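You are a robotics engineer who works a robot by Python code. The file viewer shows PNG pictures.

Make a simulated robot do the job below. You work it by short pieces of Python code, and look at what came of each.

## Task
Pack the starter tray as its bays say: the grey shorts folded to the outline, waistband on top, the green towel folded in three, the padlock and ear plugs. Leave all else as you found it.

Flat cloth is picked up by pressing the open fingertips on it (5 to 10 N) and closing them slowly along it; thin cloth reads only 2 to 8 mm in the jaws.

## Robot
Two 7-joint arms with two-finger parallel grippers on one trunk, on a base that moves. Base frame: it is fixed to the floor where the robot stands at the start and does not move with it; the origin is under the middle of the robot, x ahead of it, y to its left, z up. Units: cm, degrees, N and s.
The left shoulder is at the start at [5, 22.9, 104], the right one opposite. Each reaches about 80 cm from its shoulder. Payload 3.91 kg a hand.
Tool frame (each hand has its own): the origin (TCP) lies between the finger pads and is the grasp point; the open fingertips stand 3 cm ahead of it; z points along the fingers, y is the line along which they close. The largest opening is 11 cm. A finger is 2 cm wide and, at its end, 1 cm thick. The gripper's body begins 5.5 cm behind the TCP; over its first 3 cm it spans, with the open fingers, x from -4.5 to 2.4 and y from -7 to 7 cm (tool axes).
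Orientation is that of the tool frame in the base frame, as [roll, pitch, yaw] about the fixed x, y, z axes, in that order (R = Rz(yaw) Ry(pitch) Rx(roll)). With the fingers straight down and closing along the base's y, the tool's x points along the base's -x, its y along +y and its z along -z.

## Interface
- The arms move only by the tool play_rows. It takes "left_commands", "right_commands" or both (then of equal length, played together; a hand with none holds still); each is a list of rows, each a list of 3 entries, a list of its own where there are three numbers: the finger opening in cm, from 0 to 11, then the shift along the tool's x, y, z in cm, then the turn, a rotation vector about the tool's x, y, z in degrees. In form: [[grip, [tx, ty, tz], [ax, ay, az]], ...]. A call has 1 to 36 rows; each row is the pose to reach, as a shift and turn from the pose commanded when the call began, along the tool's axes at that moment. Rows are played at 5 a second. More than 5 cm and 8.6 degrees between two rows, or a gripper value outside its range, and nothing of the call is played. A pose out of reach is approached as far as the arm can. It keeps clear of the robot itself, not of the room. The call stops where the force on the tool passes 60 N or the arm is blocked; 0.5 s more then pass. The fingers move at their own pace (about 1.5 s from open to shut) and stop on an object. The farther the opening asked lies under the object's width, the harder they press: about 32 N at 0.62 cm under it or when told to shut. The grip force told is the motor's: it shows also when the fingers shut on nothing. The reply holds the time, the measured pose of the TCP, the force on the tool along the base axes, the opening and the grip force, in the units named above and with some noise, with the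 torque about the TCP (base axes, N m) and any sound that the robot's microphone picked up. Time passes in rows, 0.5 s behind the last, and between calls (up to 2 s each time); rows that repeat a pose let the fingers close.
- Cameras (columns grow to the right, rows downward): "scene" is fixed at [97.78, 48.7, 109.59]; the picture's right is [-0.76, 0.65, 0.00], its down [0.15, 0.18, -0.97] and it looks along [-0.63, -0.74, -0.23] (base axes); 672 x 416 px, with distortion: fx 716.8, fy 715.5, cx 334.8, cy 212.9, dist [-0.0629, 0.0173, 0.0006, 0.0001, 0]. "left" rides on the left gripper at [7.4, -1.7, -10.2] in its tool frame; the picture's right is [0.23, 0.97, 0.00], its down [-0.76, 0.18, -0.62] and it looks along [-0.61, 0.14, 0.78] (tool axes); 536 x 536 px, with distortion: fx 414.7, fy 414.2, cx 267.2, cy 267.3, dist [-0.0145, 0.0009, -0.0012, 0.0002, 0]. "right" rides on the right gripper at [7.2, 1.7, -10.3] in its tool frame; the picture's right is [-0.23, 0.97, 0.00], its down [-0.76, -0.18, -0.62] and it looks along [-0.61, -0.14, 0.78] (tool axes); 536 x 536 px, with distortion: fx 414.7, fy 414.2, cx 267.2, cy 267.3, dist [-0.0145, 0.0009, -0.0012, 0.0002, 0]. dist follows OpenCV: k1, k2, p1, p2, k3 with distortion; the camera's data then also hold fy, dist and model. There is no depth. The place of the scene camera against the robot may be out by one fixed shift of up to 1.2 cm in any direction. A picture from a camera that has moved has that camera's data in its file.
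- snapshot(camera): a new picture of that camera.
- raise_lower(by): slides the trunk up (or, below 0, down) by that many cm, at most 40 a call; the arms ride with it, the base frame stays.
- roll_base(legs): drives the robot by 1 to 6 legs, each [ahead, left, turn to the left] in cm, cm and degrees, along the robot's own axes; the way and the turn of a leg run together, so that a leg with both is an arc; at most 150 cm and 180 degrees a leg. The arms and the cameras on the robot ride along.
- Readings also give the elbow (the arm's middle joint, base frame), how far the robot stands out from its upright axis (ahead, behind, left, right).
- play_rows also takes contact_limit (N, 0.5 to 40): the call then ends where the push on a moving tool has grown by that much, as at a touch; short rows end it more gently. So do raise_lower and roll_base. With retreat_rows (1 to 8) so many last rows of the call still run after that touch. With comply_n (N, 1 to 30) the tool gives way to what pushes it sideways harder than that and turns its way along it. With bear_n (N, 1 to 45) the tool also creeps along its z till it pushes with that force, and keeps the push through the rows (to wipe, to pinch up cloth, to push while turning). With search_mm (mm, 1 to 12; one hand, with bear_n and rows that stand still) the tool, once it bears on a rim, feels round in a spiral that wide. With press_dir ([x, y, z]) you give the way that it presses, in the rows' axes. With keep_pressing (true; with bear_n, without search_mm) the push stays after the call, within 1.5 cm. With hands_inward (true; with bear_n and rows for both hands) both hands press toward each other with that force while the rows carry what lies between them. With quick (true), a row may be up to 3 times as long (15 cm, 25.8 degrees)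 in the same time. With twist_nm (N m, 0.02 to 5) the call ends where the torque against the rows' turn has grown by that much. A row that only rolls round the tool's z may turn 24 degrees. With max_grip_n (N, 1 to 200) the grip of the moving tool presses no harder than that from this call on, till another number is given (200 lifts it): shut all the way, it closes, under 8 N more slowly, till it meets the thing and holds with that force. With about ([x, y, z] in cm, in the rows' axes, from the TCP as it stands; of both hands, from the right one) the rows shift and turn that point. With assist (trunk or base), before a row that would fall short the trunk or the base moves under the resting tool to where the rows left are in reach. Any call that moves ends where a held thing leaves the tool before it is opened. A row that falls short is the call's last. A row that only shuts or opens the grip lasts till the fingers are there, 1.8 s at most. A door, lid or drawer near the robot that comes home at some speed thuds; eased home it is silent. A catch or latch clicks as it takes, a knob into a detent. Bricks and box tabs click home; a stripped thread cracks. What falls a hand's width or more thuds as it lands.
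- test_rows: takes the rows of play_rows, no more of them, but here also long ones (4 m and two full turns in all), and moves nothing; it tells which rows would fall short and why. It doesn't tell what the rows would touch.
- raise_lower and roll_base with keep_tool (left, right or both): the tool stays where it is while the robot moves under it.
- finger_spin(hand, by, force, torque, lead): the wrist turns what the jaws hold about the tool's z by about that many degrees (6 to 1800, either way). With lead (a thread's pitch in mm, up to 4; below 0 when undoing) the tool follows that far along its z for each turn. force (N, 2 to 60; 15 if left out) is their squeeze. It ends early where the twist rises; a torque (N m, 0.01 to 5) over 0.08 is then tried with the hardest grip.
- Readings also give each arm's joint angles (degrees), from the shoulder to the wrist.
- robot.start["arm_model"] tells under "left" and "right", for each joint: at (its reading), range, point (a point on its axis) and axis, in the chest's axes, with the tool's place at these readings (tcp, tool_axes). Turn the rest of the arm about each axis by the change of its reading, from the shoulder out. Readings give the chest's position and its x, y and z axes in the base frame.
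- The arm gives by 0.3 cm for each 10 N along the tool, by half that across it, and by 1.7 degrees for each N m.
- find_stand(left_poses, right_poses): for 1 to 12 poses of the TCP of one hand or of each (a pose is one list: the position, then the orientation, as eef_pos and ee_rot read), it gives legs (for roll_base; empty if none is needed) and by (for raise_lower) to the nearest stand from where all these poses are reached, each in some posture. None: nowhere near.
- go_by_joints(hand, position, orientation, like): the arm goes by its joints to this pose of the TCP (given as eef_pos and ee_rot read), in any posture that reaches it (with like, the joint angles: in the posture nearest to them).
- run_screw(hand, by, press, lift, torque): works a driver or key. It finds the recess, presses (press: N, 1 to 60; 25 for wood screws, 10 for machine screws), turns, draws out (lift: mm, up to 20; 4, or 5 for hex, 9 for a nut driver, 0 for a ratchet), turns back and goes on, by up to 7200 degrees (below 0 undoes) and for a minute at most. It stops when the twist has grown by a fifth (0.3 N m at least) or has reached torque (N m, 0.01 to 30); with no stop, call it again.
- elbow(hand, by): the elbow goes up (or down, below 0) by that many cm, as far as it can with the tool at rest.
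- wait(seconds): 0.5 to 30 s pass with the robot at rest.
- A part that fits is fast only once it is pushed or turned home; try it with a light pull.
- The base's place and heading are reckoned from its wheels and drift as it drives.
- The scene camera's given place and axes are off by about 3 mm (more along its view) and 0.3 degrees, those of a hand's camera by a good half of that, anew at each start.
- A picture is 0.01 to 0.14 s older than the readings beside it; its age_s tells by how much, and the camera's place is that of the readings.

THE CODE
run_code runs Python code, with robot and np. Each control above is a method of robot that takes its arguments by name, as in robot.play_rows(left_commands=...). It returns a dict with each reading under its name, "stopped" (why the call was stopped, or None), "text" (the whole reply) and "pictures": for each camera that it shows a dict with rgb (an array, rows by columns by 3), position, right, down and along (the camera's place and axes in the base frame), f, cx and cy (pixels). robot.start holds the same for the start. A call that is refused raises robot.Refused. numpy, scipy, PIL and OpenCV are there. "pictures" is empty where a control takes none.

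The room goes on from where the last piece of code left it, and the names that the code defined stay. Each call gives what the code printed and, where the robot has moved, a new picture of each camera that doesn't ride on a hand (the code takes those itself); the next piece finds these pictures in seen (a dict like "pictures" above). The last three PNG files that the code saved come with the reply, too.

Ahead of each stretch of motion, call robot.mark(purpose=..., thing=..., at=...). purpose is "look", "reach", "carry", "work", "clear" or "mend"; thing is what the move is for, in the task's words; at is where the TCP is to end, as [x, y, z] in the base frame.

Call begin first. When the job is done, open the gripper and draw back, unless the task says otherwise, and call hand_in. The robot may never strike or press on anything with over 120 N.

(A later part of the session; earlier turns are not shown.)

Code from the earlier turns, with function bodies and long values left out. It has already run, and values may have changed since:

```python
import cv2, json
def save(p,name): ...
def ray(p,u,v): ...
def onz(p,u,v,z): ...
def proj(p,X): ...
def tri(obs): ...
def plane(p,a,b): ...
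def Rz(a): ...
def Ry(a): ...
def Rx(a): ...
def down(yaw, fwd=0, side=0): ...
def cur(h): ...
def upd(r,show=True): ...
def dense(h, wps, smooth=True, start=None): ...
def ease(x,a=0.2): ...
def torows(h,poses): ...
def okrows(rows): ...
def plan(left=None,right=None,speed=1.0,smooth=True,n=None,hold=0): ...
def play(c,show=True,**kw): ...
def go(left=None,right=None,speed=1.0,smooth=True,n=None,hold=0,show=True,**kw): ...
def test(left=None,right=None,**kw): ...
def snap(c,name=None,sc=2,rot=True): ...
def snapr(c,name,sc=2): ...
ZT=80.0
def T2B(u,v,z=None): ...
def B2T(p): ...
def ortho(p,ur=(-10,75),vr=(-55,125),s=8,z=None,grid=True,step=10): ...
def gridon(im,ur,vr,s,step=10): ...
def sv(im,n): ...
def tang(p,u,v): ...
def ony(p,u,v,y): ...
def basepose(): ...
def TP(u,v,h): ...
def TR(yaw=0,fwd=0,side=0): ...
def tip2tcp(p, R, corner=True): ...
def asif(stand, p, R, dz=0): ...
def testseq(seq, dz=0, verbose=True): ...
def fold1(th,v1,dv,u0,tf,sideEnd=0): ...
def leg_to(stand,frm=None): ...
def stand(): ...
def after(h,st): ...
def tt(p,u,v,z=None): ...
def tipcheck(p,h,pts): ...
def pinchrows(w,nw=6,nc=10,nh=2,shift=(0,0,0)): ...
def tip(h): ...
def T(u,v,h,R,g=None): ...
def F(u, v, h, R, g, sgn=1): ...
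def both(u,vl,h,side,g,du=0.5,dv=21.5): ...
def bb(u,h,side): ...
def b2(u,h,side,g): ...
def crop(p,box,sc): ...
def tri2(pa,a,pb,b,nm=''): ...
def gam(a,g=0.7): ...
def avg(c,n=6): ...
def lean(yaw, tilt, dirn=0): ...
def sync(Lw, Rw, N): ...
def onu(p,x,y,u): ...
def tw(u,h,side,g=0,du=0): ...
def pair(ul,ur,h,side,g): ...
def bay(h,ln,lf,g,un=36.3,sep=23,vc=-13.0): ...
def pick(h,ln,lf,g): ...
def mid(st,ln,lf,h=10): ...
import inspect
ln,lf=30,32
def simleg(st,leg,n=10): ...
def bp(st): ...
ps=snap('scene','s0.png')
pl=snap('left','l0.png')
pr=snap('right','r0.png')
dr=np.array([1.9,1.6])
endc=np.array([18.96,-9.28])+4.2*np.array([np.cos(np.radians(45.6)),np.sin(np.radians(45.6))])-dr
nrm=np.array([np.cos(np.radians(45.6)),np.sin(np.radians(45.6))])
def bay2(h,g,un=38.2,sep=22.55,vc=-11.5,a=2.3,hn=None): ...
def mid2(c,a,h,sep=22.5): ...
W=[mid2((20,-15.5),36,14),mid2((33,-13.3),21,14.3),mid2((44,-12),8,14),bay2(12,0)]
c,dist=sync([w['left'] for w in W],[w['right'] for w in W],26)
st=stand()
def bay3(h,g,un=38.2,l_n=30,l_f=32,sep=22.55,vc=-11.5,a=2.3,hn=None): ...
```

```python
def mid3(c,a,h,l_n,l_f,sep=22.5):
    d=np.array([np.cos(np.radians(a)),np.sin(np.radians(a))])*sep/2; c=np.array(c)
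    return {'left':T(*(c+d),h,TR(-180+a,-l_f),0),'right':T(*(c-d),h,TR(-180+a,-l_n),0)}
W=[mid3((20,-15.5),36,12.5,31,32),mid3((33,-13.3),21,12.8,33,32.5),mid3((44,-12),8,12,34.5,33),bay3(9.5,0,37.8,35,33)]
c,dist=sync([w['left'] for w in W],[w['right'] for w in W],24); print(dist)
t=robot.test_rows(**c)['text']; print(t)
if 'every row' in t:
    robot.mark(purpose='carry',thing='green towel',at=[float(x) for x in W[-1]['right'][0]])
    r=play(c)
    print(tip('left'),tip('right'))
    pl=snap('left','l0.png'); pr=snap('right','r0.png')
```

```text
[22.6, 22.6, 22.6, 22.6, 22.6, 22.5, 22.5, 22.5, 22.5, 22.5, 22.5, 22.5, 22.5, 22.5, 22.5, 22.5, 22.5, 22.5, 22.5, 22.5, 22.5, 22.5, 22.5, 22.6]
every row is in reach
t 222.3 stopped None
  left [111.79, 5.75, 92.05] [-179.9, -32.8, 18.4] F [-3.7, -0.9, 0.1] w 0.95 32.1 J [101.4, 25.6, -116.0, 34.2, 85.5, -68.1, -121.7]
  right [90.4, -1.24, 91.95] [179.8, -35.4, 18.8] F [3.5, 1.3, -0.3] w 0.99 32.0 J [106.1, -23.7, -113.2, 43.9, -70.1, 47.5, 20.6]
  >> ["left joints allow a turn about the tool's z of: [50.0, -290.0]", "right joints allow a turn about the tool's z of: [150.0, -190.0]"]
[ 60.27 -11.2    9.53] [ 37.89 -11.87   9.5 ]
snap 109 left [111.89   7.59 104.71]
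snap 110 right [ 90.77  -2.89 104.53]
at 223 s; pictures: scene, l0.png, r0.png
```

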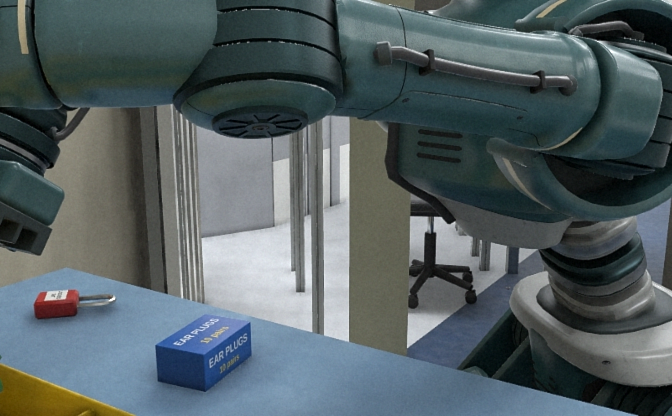

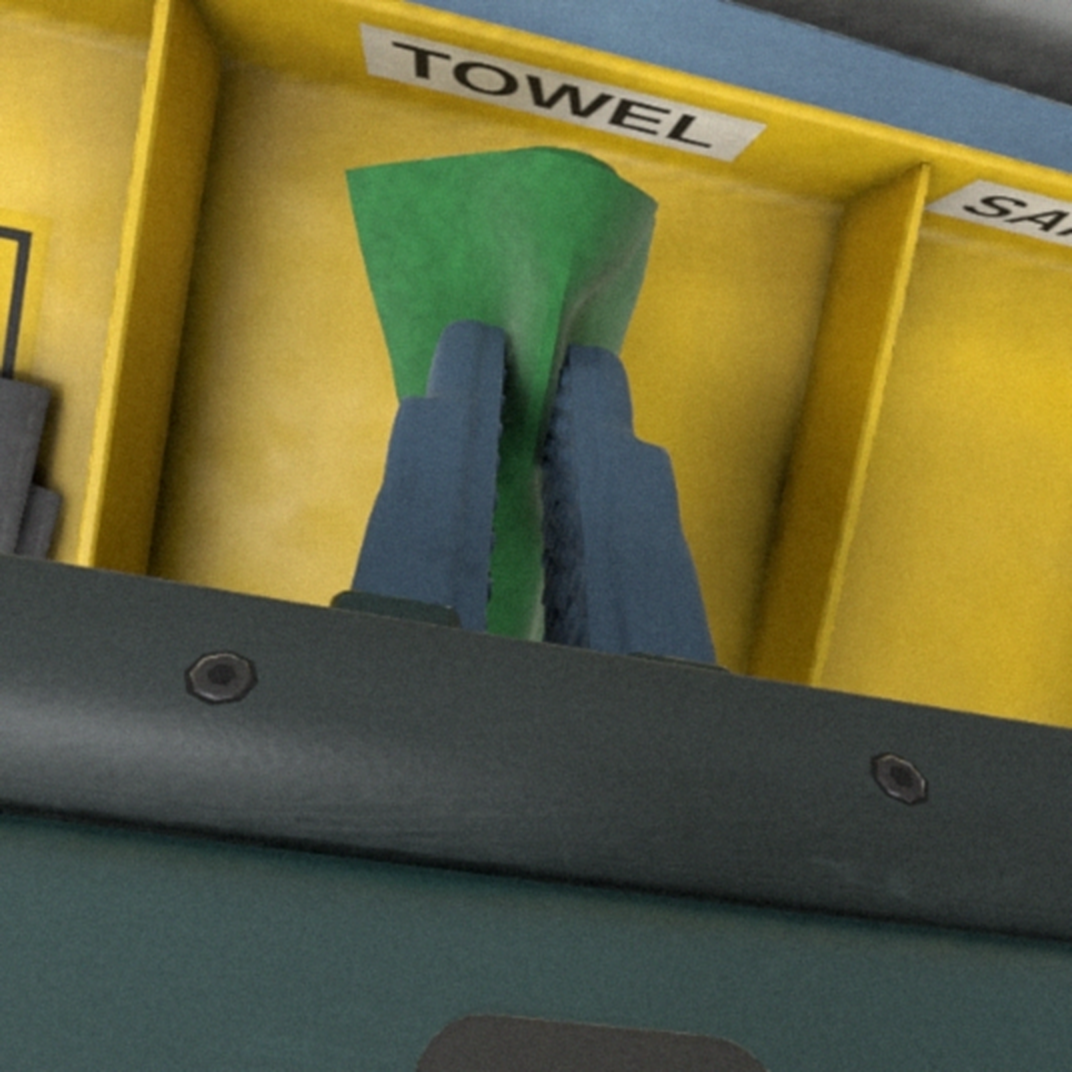

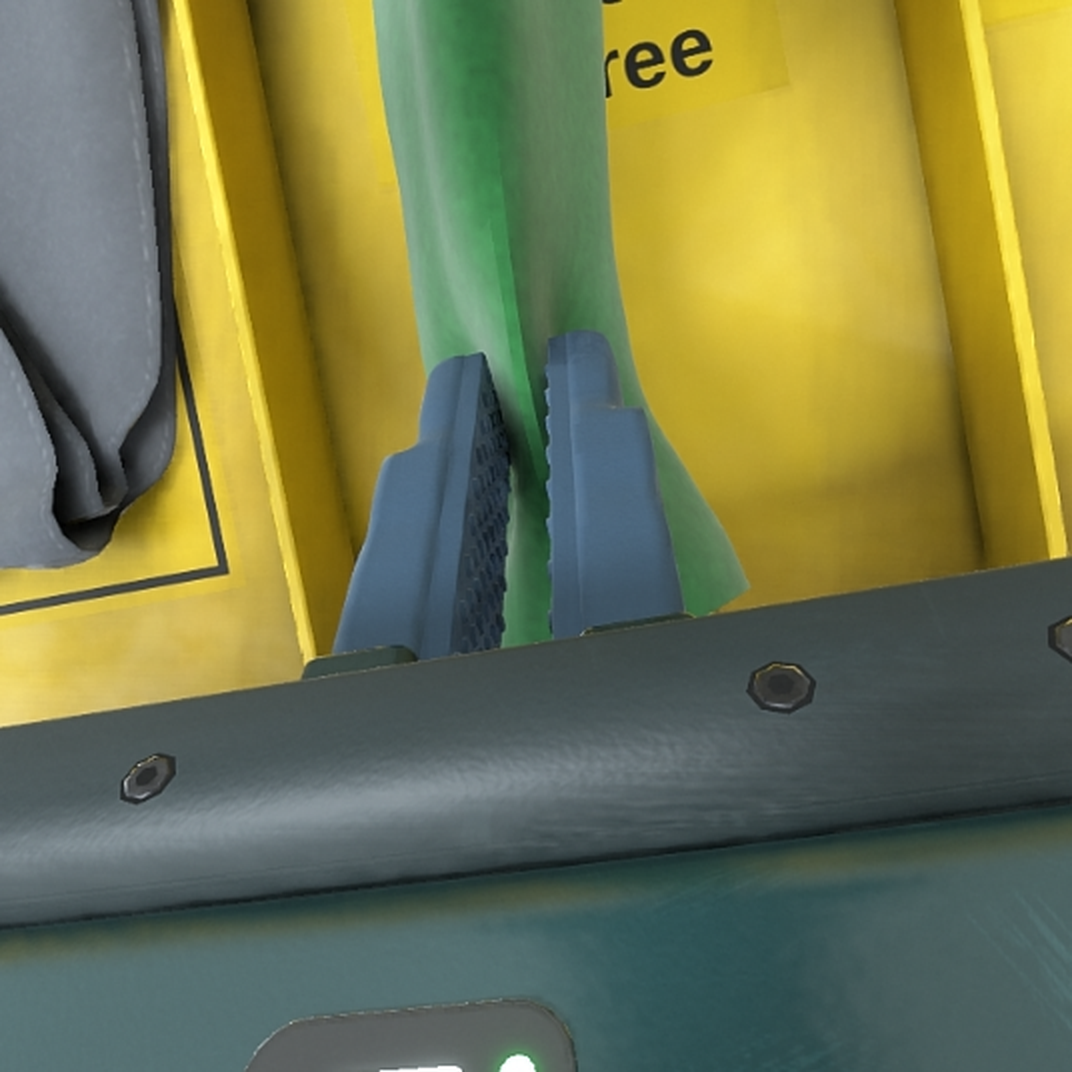

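```python
for px in [(220,62),(152,570),(845,205),(752,672)]: print('L floor',px,tt(pl,*px,ZT+0.3))
for px in [(162,2),(88,560),(925,165),(818,680)]: print('L top',px,tt(pl,*px,ZT+4.0),tt(pl,*px,ZT+4.5))
for px in [(246,2),(352,550),(896,2),(986,565)]: print('R floor',px,tt(pr,*px,ZT+0.3))
for px in [(175,2),(308,660),(970,2),(1058,555)]: print('R top',px,tt(pr,*px,ZT+4.0),tt(pr,*px,ZT+4.5))
for px in [(347,171),(550,147),(657,205)]: print('end',tt(pl,*px,ZT+11),tt(pl,*px,ZT+9))
print('outline',tt(pr,225,570),tt(pl,28,232))
```

```text
L floor (220, 62) [67.9 -1.8 80.3]
L floor (152, 570) [53.9 -2.6 80.3]
L floor (845, 205) [ 68.9 -20.   80.3]
L floor (752, 672) [ 54.5 -20.8  80.3]
L top (162, 2) [67.5 -1.5 84. ] [67.3 -1.7 84.5]
L top (88, 560) [54.7 -2.2 84. ] [54.8 -2.3 84.5]
L top (925, 165) [ 69.  -20.2  84. ] [ 68.8 -20.   84.5]
L top (818, 680) [ 55.3 -21.   84. ] [ 55.4 -20.7  84.5]
R floor (246, 2) [51.8 -4.  80.3]
R floor (352, 550) [35.2 -4.7 80.3]
R floor (896, 2) [ 47.8 -22.2  80.3]
R floor (986, 565) [ 32.3 -22.7  80.3]
R top (175, 2) [49.9 -3.6 84. ] [49.5 -3.9 84.5]
R top (308, 660) [32.6 -4.4 84. ] [32.7 -4.6 84.5]
R top (970, 2) [ 45.7 -22.4  84. ] [ 45.4 -22.2  84.5]
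R top (1058, 555) [ 32.9 -22.9  84. ] [ 33.  -22.7  84.5]
end [63.1 -7.3 91. ] [63.6 -7.  89. ]
end [ 64.3 -10.3  91. ] [ 65.  -10.5  89. ]
end [ 63.8 -12.3  91. ] [ 64.5 -12.7  89. ]
outline [35.2 -0.5 80.3] [62.3  2.2 80.3]
at 223 s; pictures: none, as the robot has not moved
```

```python
def bay4(hf,hn,g,un=38.3,uf=60.4,vn=-13.1,vf=-11.4,l_n=35,l_f=33):
    return {'left':T(uf,vf,hf,TR(-176.5,-l_f),g),'right':T(un,vn,hn,TR(-176.5,-l_n),g)}
W=[bay4(6,6,0),bay4(2.8,2.8,0)]
c=plan([w['left'] for w in W],[w['right'] for w in W],n=14)
t=robot.test_rows(**c)['text']; print(t)
if 'every row' in t:
    robot.mark(purpose='carry',thing='green towel',at=[float(x) for x in W[-1]['right'][0]])
    r=play(c)
    print(tip('left'),tip('right'))
    pl=snap('left','l0.png'); pr=snap('right','r0.png')
```

```text
every row is in reach
t 228.8 stopped None
  left [112.03, 5.6, 85.41] [180.0, -33.2, 19.9] F [-1.7, -0.5, 0.7] w 0.95 32.0 J [93.7, 24.2, -115.4, 31.8, 82.8, -62.5, -117.4]
  right [91.11, -2.43, 85.25] [180.0, -34.5, 20.0] F [1.7, 0.6, 0.6] w 0.99 32.4 J [95.3, -23.9, -112.5, 39.6, -77.3, 45.0, 17.0]
  >> ["left joints allow a turn about the tool's z of: [50.0, -290.0]", "right joints allow a turn about the tool's z of: [150.0, -190.0]"]
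[ 60.47 -11.38   2.9 ] [ 38.19 -13.17   2.78]
snap 111 left [111.99   7.43  98.02]
snap 112 right [91.71 -4.   97.83]
at 229 s; pictures: scene, l0.png, r0.png
```

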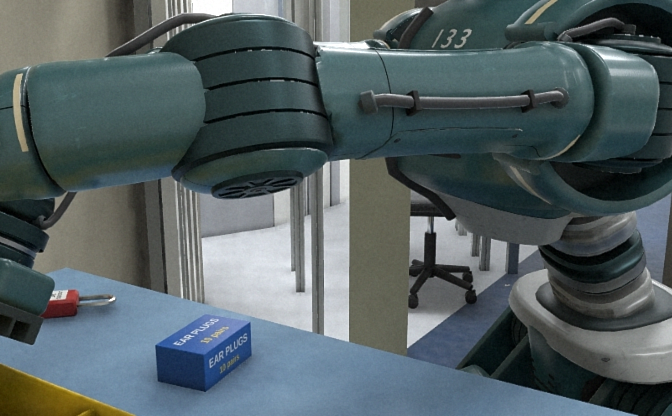

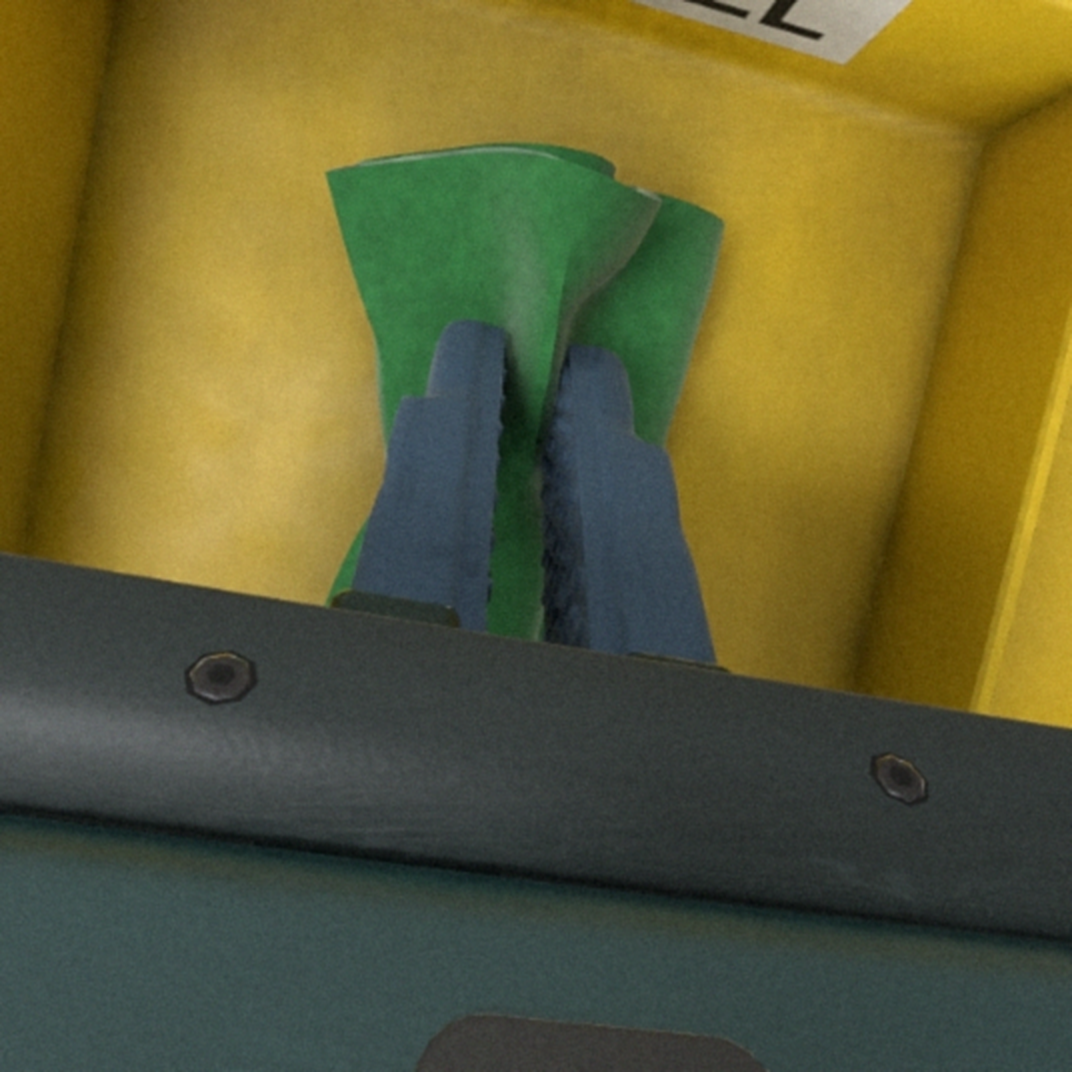

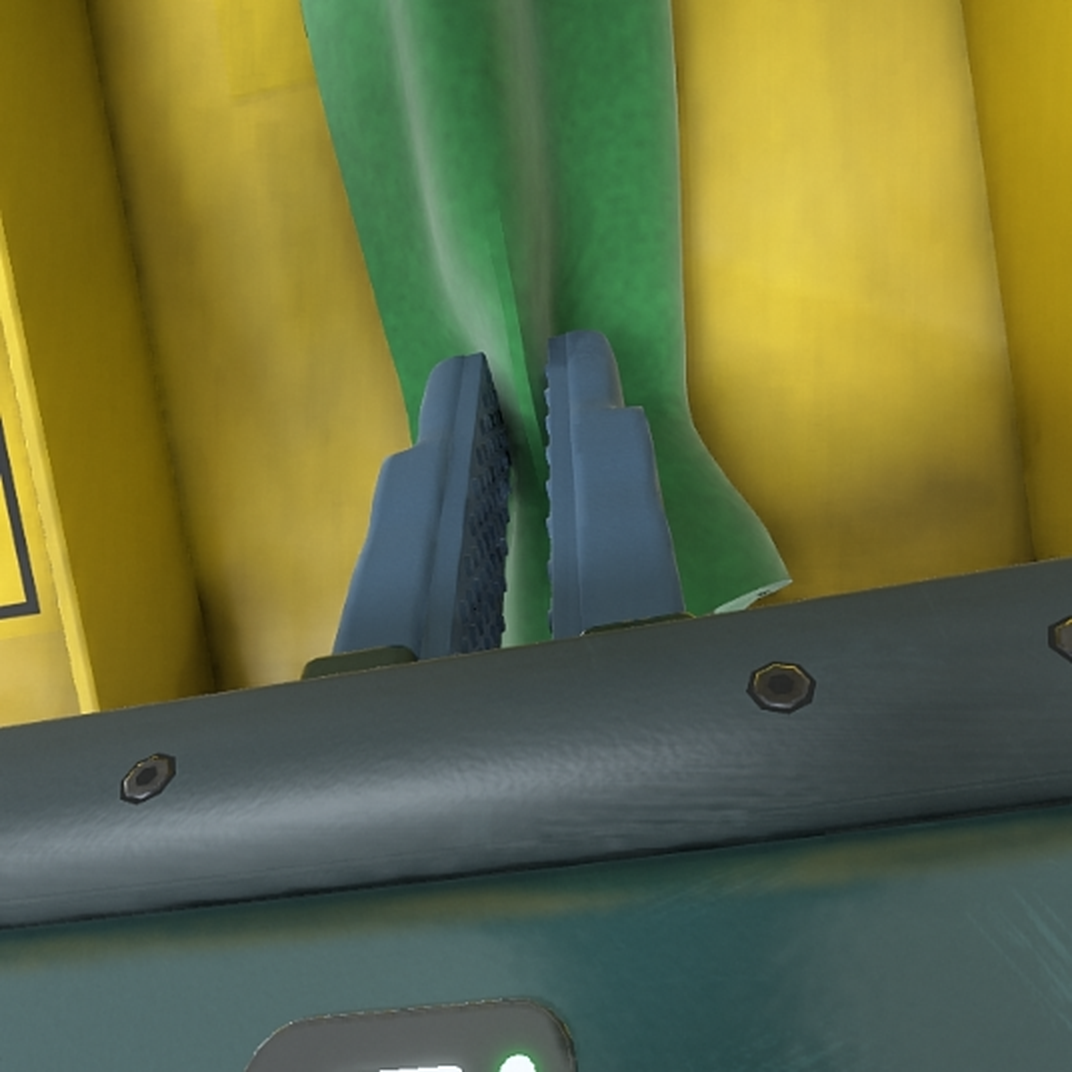

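```python
W=[bay4(1.6,1.45,0,un=38.3,uf=60.45)]
c=plan([w['left'] for w in W],[w['right'] for w in W],n=6)
robot.mark(purpose='carry',thing='green towel',at=[float(x) for x in W[-1]['right'][0]])
r=play(c,contact_limit=6)
print(tip('left'),tip('right'))
pl=snap('left','l0.png'); pr=snap('right','r0.png')
```

```text
t 230.7 stopped stopped in row 6 (right hand): the force on the tool changed by as much as was asked; the commanded pose now lies on the row's line, as far along as the tool got
  left [111.95, 5.58, 84.7] [179.9, -33.4, 19.9] F [-1.0, -0.8, 3.1] w 0.95 32.2 J [93.2, 24.4, -115.2, 32.2, 82.1, -62.1, -116.8]
  right [91.13, -2.46, 84.53] [-179.7, -35.2, 19.5] F [1.1, 1.1, 3.8] w 0.99 32.4 J [94.1, -23.4, -111.5, 40.1, -79.9, 44.3, 18.2]
  >> ["left joints allow a turn about the tool's z of: [50.0, -290.0]", "right joints allow a turn about the tool's z of: [150.0, -190.0]", "stopped in row 6 (right hand): the force on the tool changed by as much as was asked; the commanded pose now lies on the row's line, as far along as the tool got"]
[ 60.4  -11.38   2.2 ] [ 38.23 -13.2    2.08]
snap 113 left [111.88   7.41  97.35]
snap 114 right [91.62 -4.13 97.09]
at 231 s; pictures: scene, l0.png, r0.png
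```

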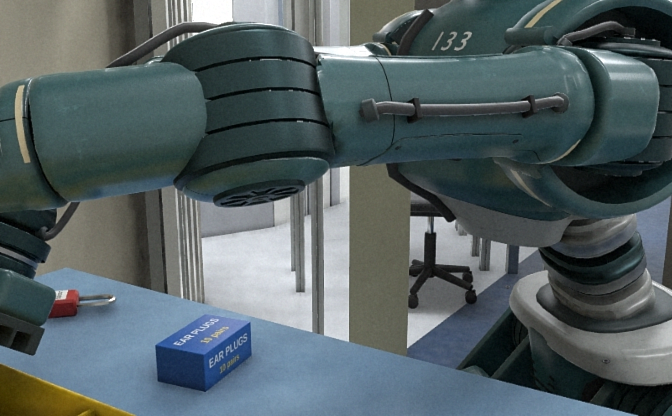

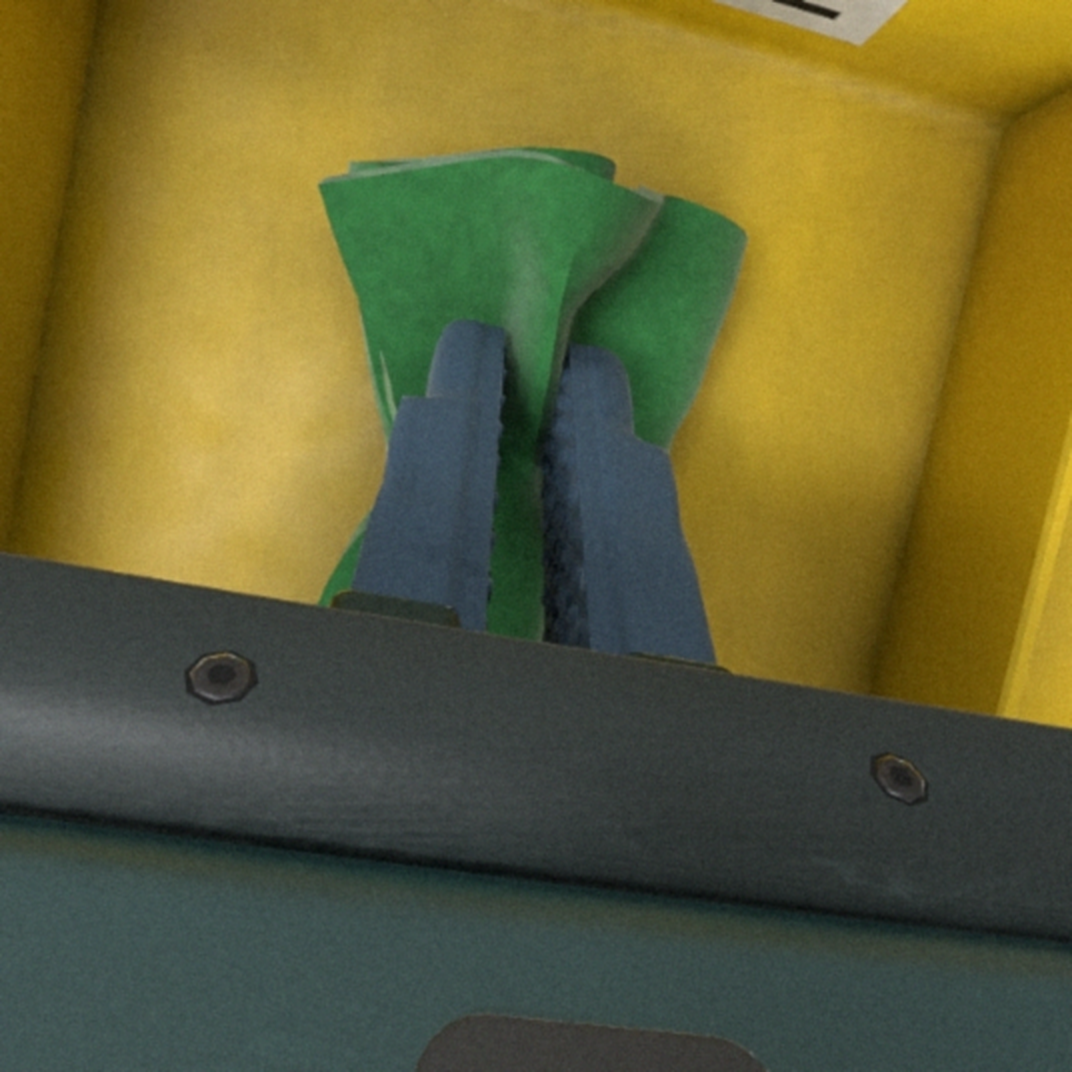

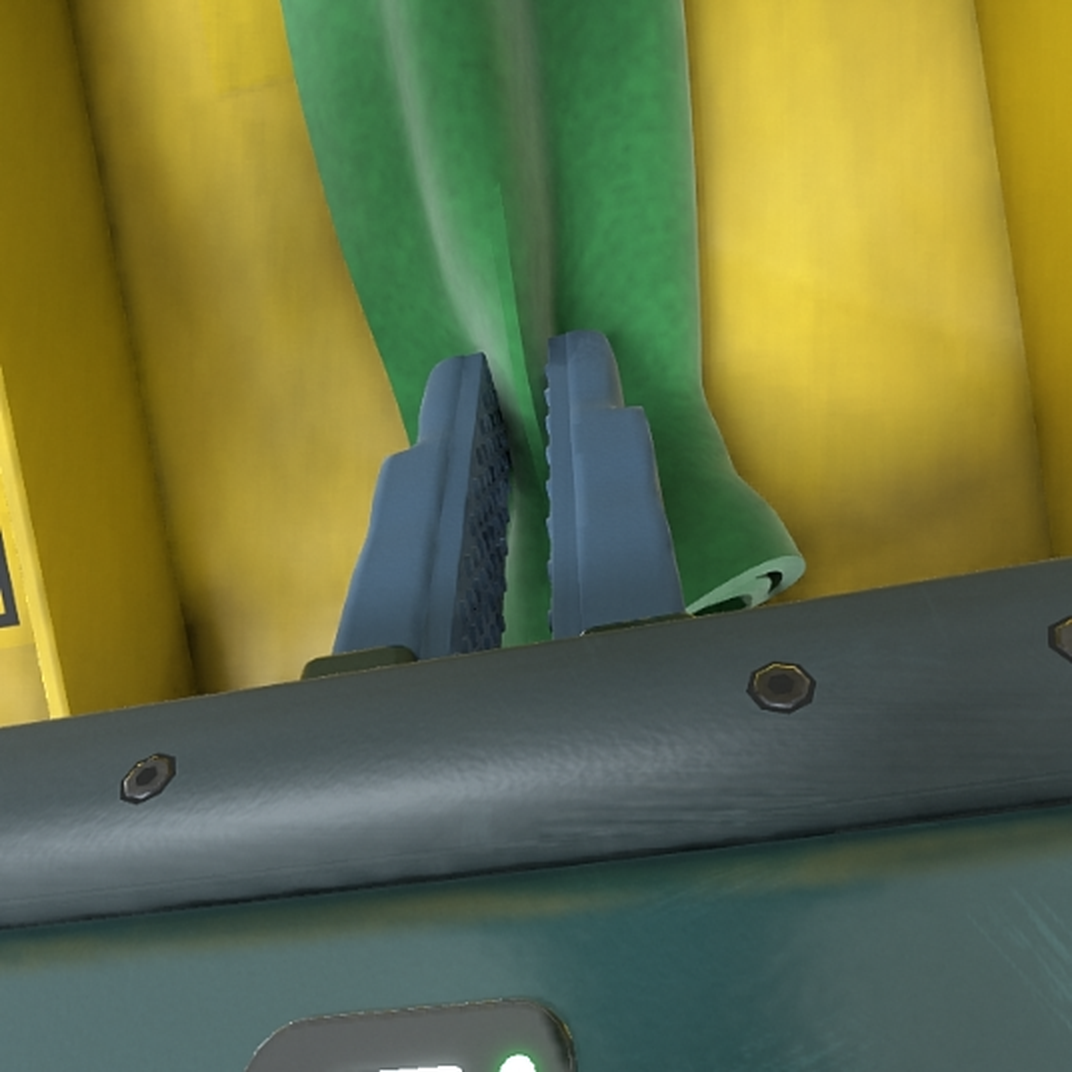

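```python
robot.mark(purpose='work',thing='green towel',at=[float(x) for x in cur('right')[0]])
rows=[[round(1.0+4.0*(i+1)/9,2),[0,0,0],[0,0,0]] for i in range(9)]
r=play({'left_commands':rows,'right_commands':rows})
print(tip('left'),tip('right'))
pl=snap('left','l0.png'); pr=snap('right','r0.png')
```

```text
t 233.6 stopped None
  left [112.0, 5.65, 84.58] [179.9, -33.3, 20.1] F [-0.2, -0.2, 0.9] w 5.02 0.2 J [93.1, 24.4, -114.9, 32.1, 82.1, -62.1, -116.9]
  right [91.21, -2.47, 84.59] [-179.7, -35.2, 19.8] F [0.0, 0.1, 0.4] w 4.96 0.1 J [94.1, -23.3, -111.3, 40.0, -79.8, 44.4, 17.8]
  >> ["left joints allow a turn about the tool's z of: [50.0, -290.0]", "right joints allow a turn about the tool's z of: [150.0, -190.0]"]
[ 60.46 -11.32   2.07] [ 38.31 -13.22   2.14]
snap 115 left [111.95   7.49  97.23]
snap 116 right [91.69 -4.14 97.15]
at 234 s; pictures: scene, l0.png, r0.png
```

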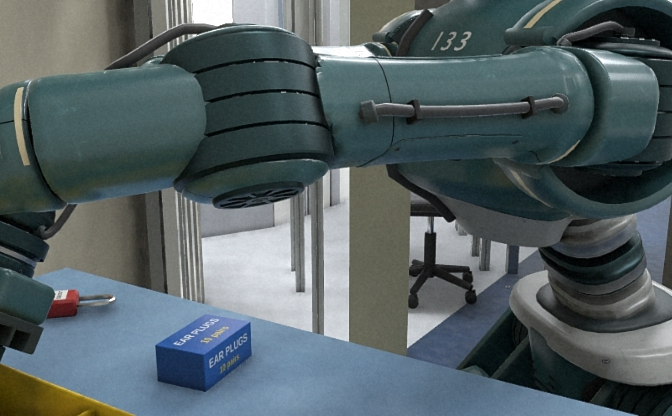

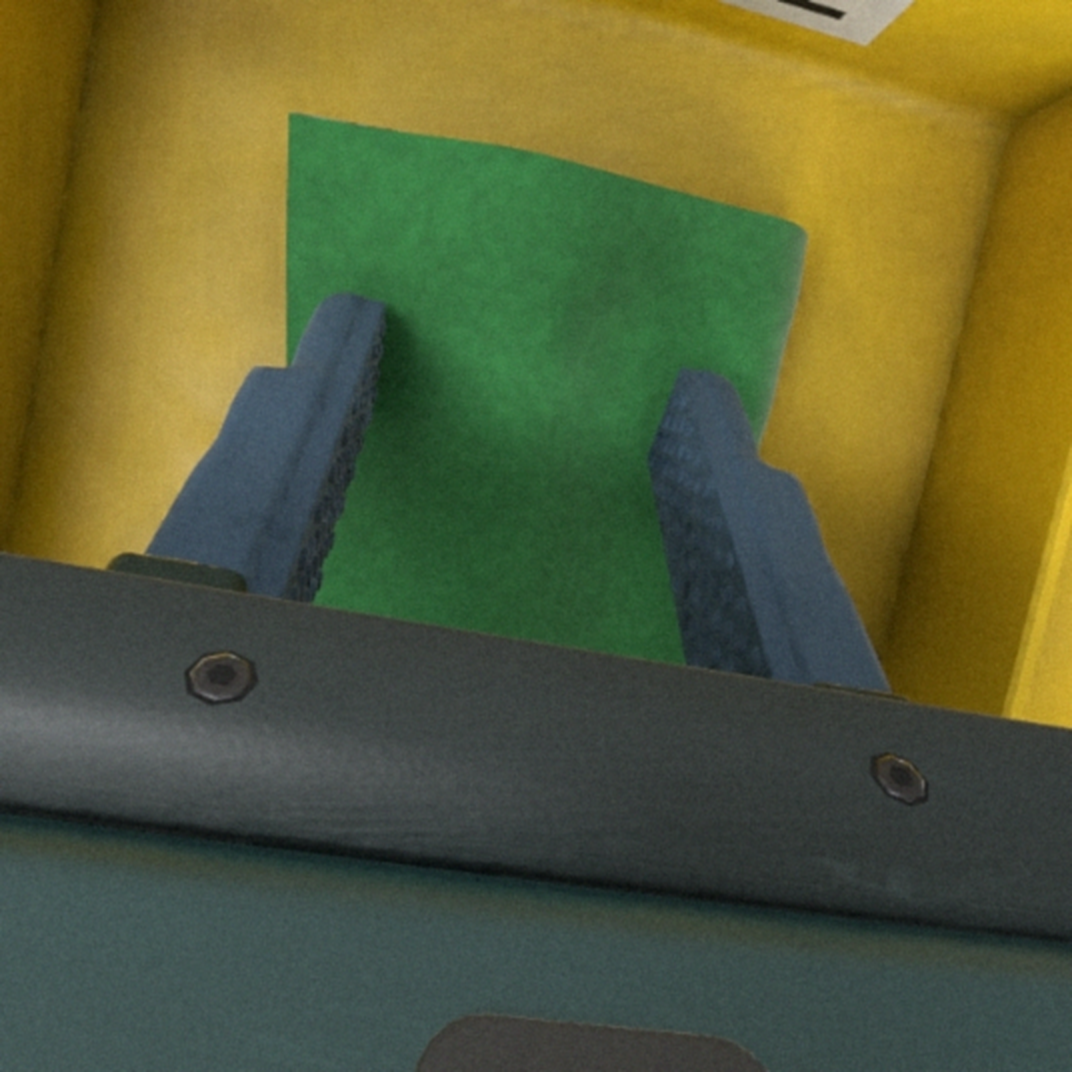

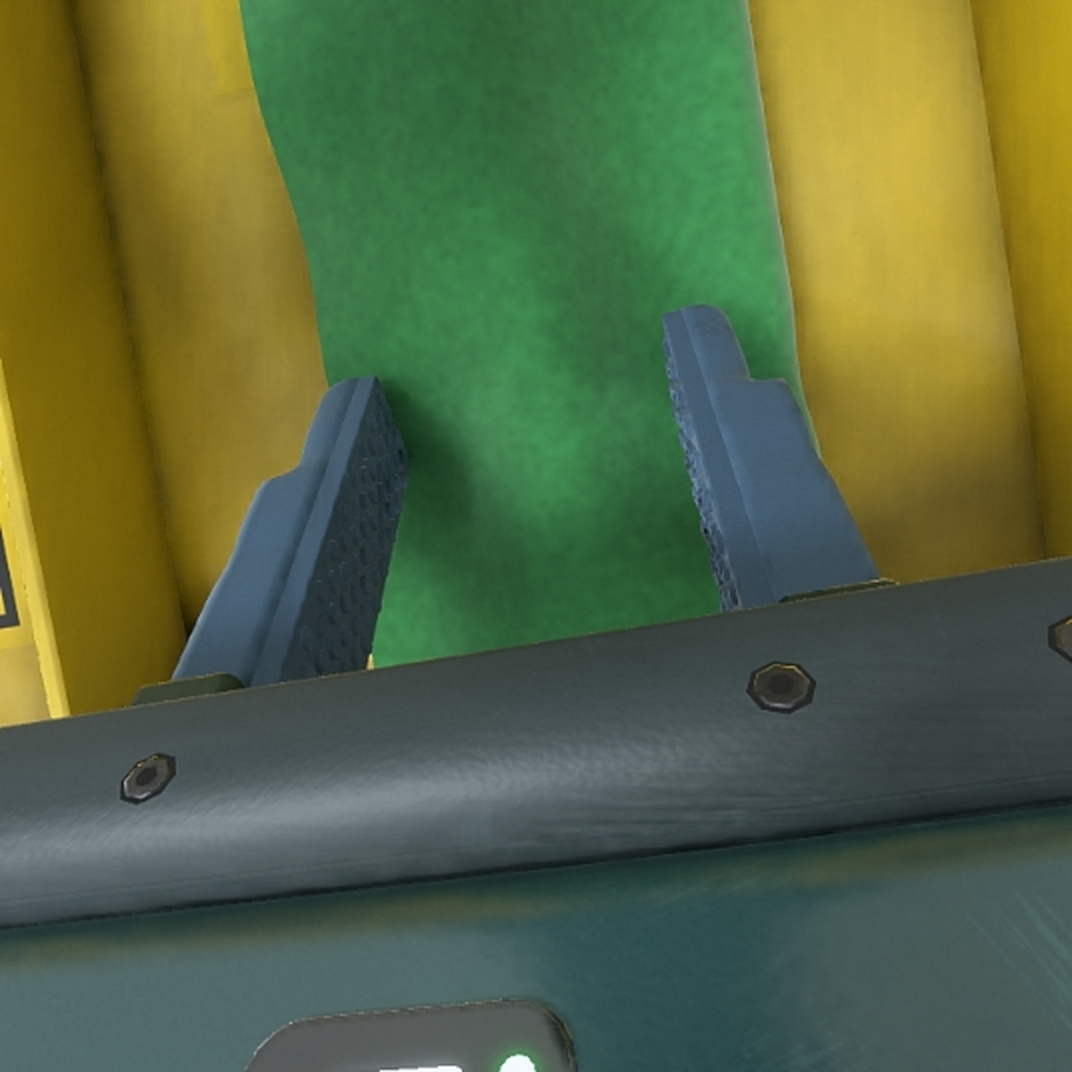

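```python
PL1,PR1=pl,pr
Lw=[T(59.8,-11.2,6,TR(-176.5,-33),5),T(54,-7,18,TR(-176.5,-33),5)]
Rw=[T(37.8,-13.2,6,TR(-176.5,-35),5),T(30,-16,17,TR(-176.5,-37),5)]
c=plan(Lw,Rw,n=10)
t=robot.test_rows(**c)['text']; print(t)
if 'every row' in t:
    robot.mark(purpose='clear',thing='green towel',at=[float(x) for x in Rw[-1][0]])
    r=play(c)
    print(tip('left'),tip('right'))
    pl=snap('left','l0.png'); pr=snap('right','r0.png')
```

```text
every row is in reach
t 236.3 stopped None
  left [104.63, 8.06, 100.47] [179.6, -32.6, 20.1] F [-0.3, -0.1, -0.1] w 5.02 0.0 J [116.7, 40.0, -114.8, 65.7, 80.5, -80.9, -108.4]
  right [83.8, -7.32, 99.19] [179.9, -37.0, 19.8] F [-0.1, 0.3, 0.0] w 4.96 0.0 J [116.0, -1.9, -105.2, 75.0, -79.2, 49.6, 31.6]
  >> ["left joints allow a turn about the tool's z of: [60.0, -280.0]", "right joints allow a turn about the tool's z of: [180.0, -200.0]"]
[54.04 -6.95 17.94] [ 29.91 -15.8   16.79]
snap 117 left [104.72  10.01 113.12]
snap 118 right [ 83.87  -9.08 111.76]
at 236 s; pictures: scene, l0.png, r0.png
```

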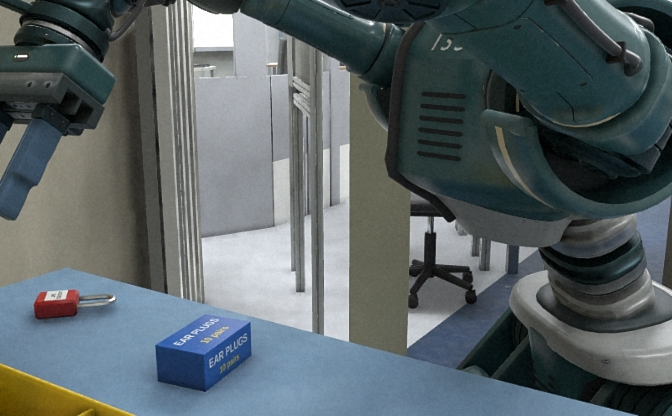

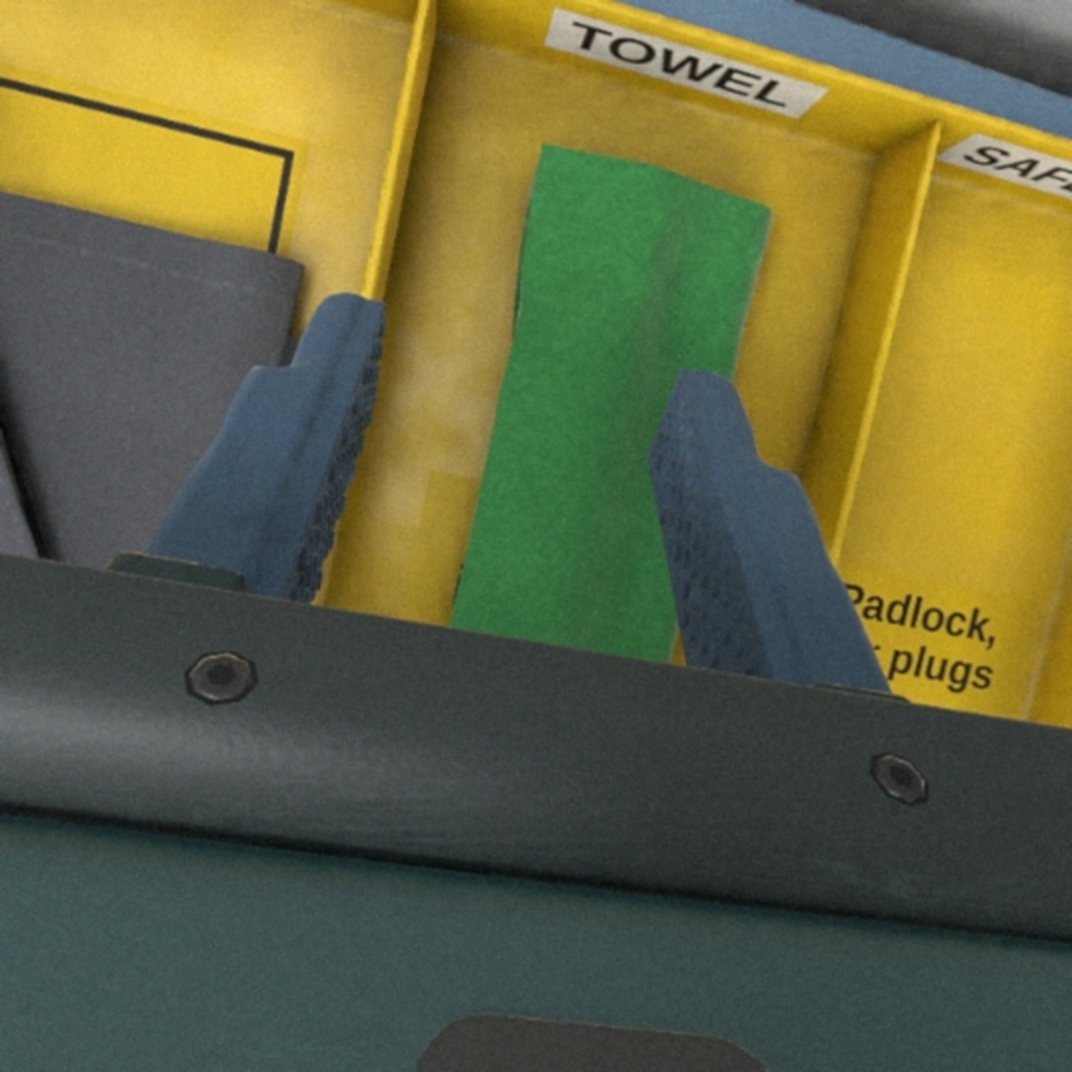

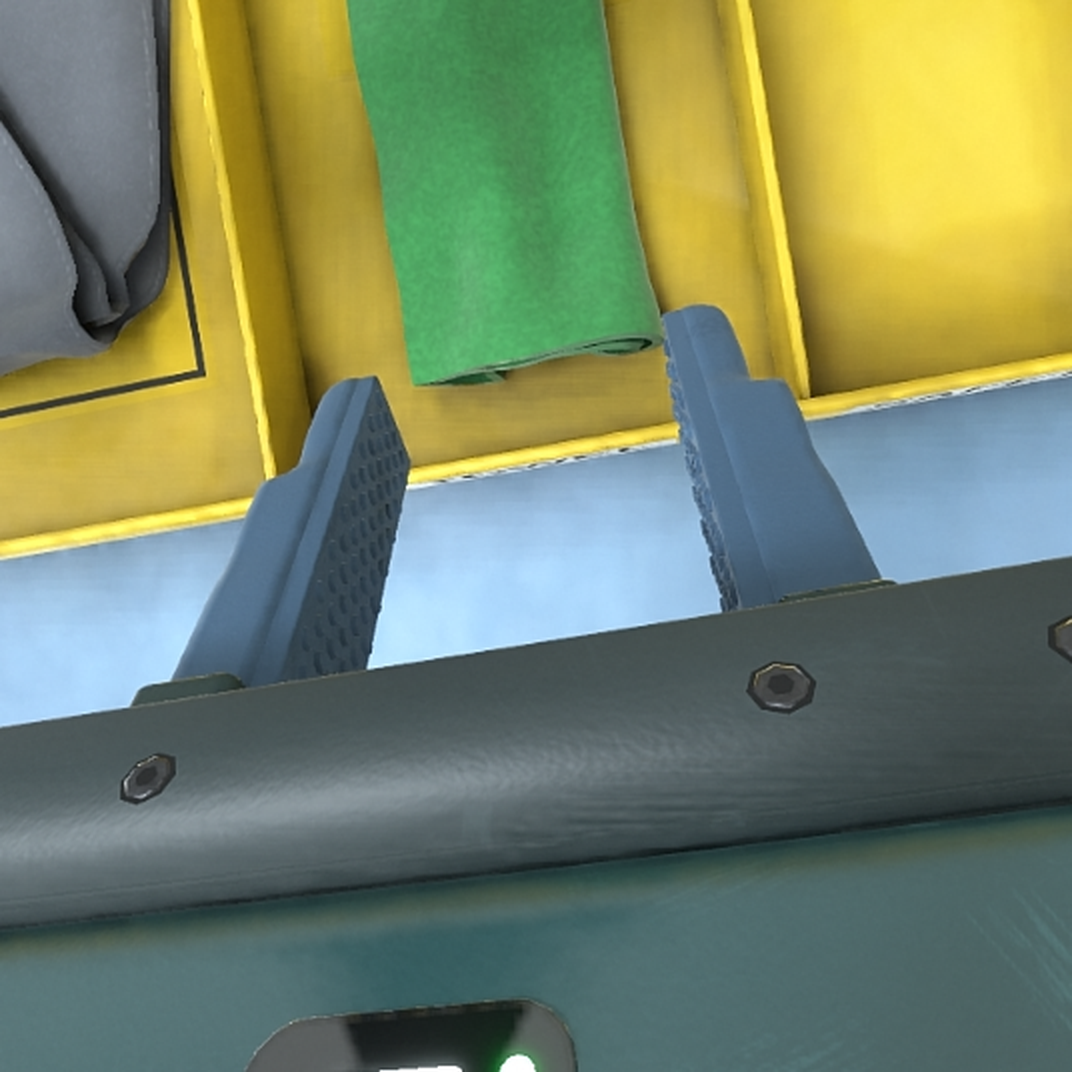

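```python
pra=avg('right',6) if len(inspect.signature(avg).parameters)>1 else avg('right')
```

```text
at 236 s; pictures: none, as the robot has not moved
```

```python
pla=avg('left',6)
sv(gam(crop(pra,(190,150,350,210),8),0.7) ,'c1.png')
sv(gam(crop(pla,(220,55,400,200),6),0.7),'c2.png')
tri2(PL1,(289,113),pl,(542,144),'far-left corner')
tri2(PL1,(803,230),pl,(770,208),'far-right corner')
for px in [(415,385),(505,378),(660,340),(600,350)]: print(px,tt(pr,*px,ZT+1),tt(pr,*px,ZT+2.5))
for px in [(352,10),(603,10)]: print(px,tt(pr,*px,ZT+1.5))
```

```text
far-left corner [63.5 -6.6  4.4] [0.01, 0.01]
far-right corner [ 66.7 -17.3  -2.9] [0.15, 0.15]
(415, 385) [33.2 -9.5 81. ] [32.9 -9.9 82.5]
(505, 378) [ 32.9 -12.9  81. ] [ 32.7 -13.1  82.5]
(660, 340) [ 33.5 -18.7  81. ] [ 33.2 -18.7  82.5]
(600, 350) [ 33.4 -16.5  81. ] [ 33.2 -16.6  82.5]
(352, 10) [47.2 -9.  81.5]
(603, 10) [ 45.3 -18.2  81.5]
at 236 s; pictures: c1.png, c2.png
```

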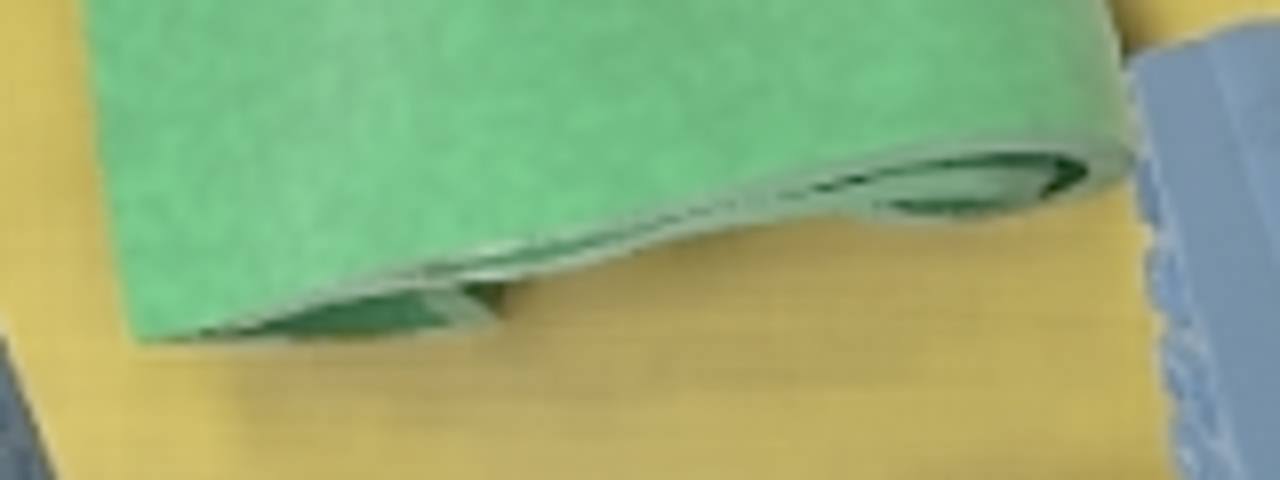

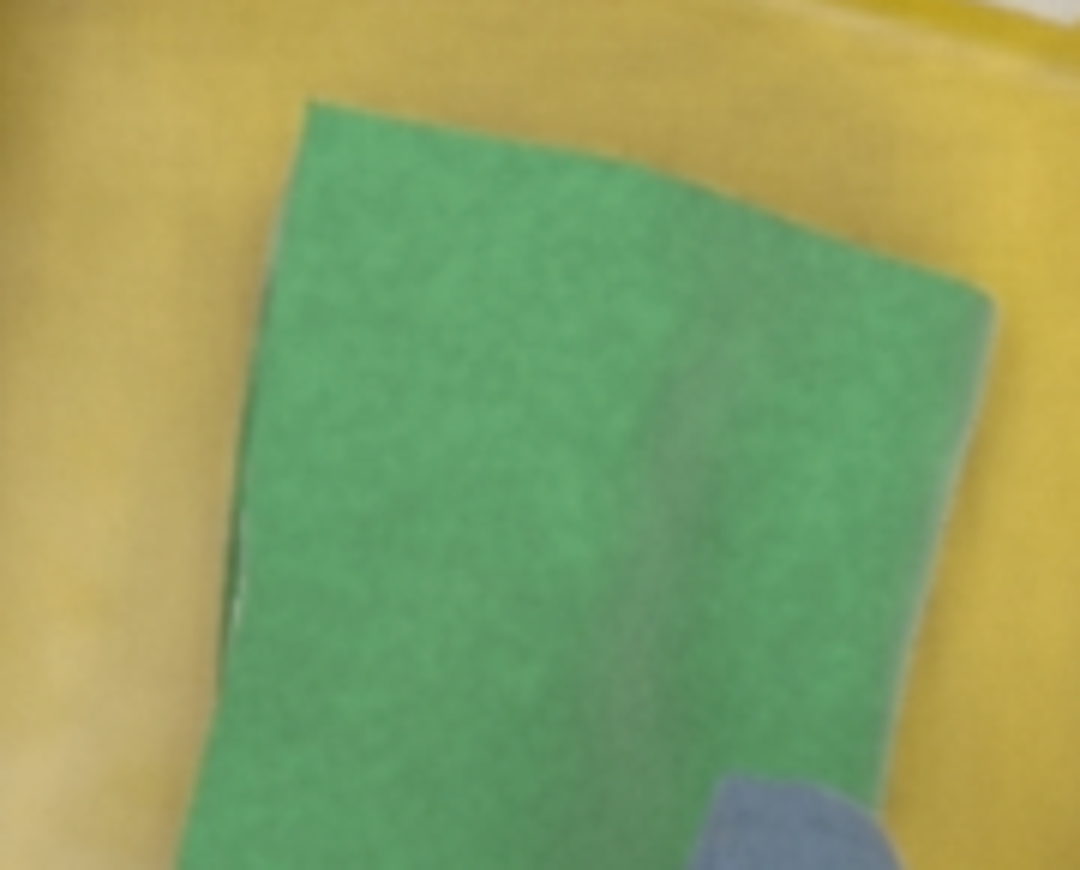

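```python
Rw=[T(24.3,-13,12,TR(-176.5,-55),6)]
c=plan(None,Rw,n=7)
t=robot.test_rows(**c)['text']; print(t)
if 'every row' in t:
    robot.mark(purpose='look',thing='green towel',at=[float(x) for x in Rw[-1][0]])
    r=play(c)
    PR2=pra; pr=avg('right',8); sv(cv2.resize(pr['rgb'],None,fx=2,fy=2,interpolation=cv2.INTER_CUBIC),'r0.png')
    q=proj(pr,np.array([TP(33,-14,1.5)]))[0].astype(int); print(q)
    sv(gam(crop(pr,(q[0]-90,q[1]-55,q[0]+90,q[1]+35),7),0.7),'c1.png')
```

```text
every row is in reach
t 237.9 stopped None
  left [104.64, 8.01, 100.47] [179.6, -32.5, 20.1] F [-0.5, -0.2, 0.0] w 5.02 0.0 J [116.7, 39.9, -114.7, 65.6, 80.5, -80.9, -108.5]
  right [77.02, -6.51, 93.75] [179.9, -54.7, 20.0] F [0.3, 0.2, 0.4] w 5.97 0.1 J [114.9, 7.9, -112.9, 107.6, -133.5, 38.1, 85.1]
  >> ["right joints allow a turn about the tool's z of: [160.0, -310.0]"]
[301 141]
at 238 s; pictures: scene, r0.png, c1.png
```

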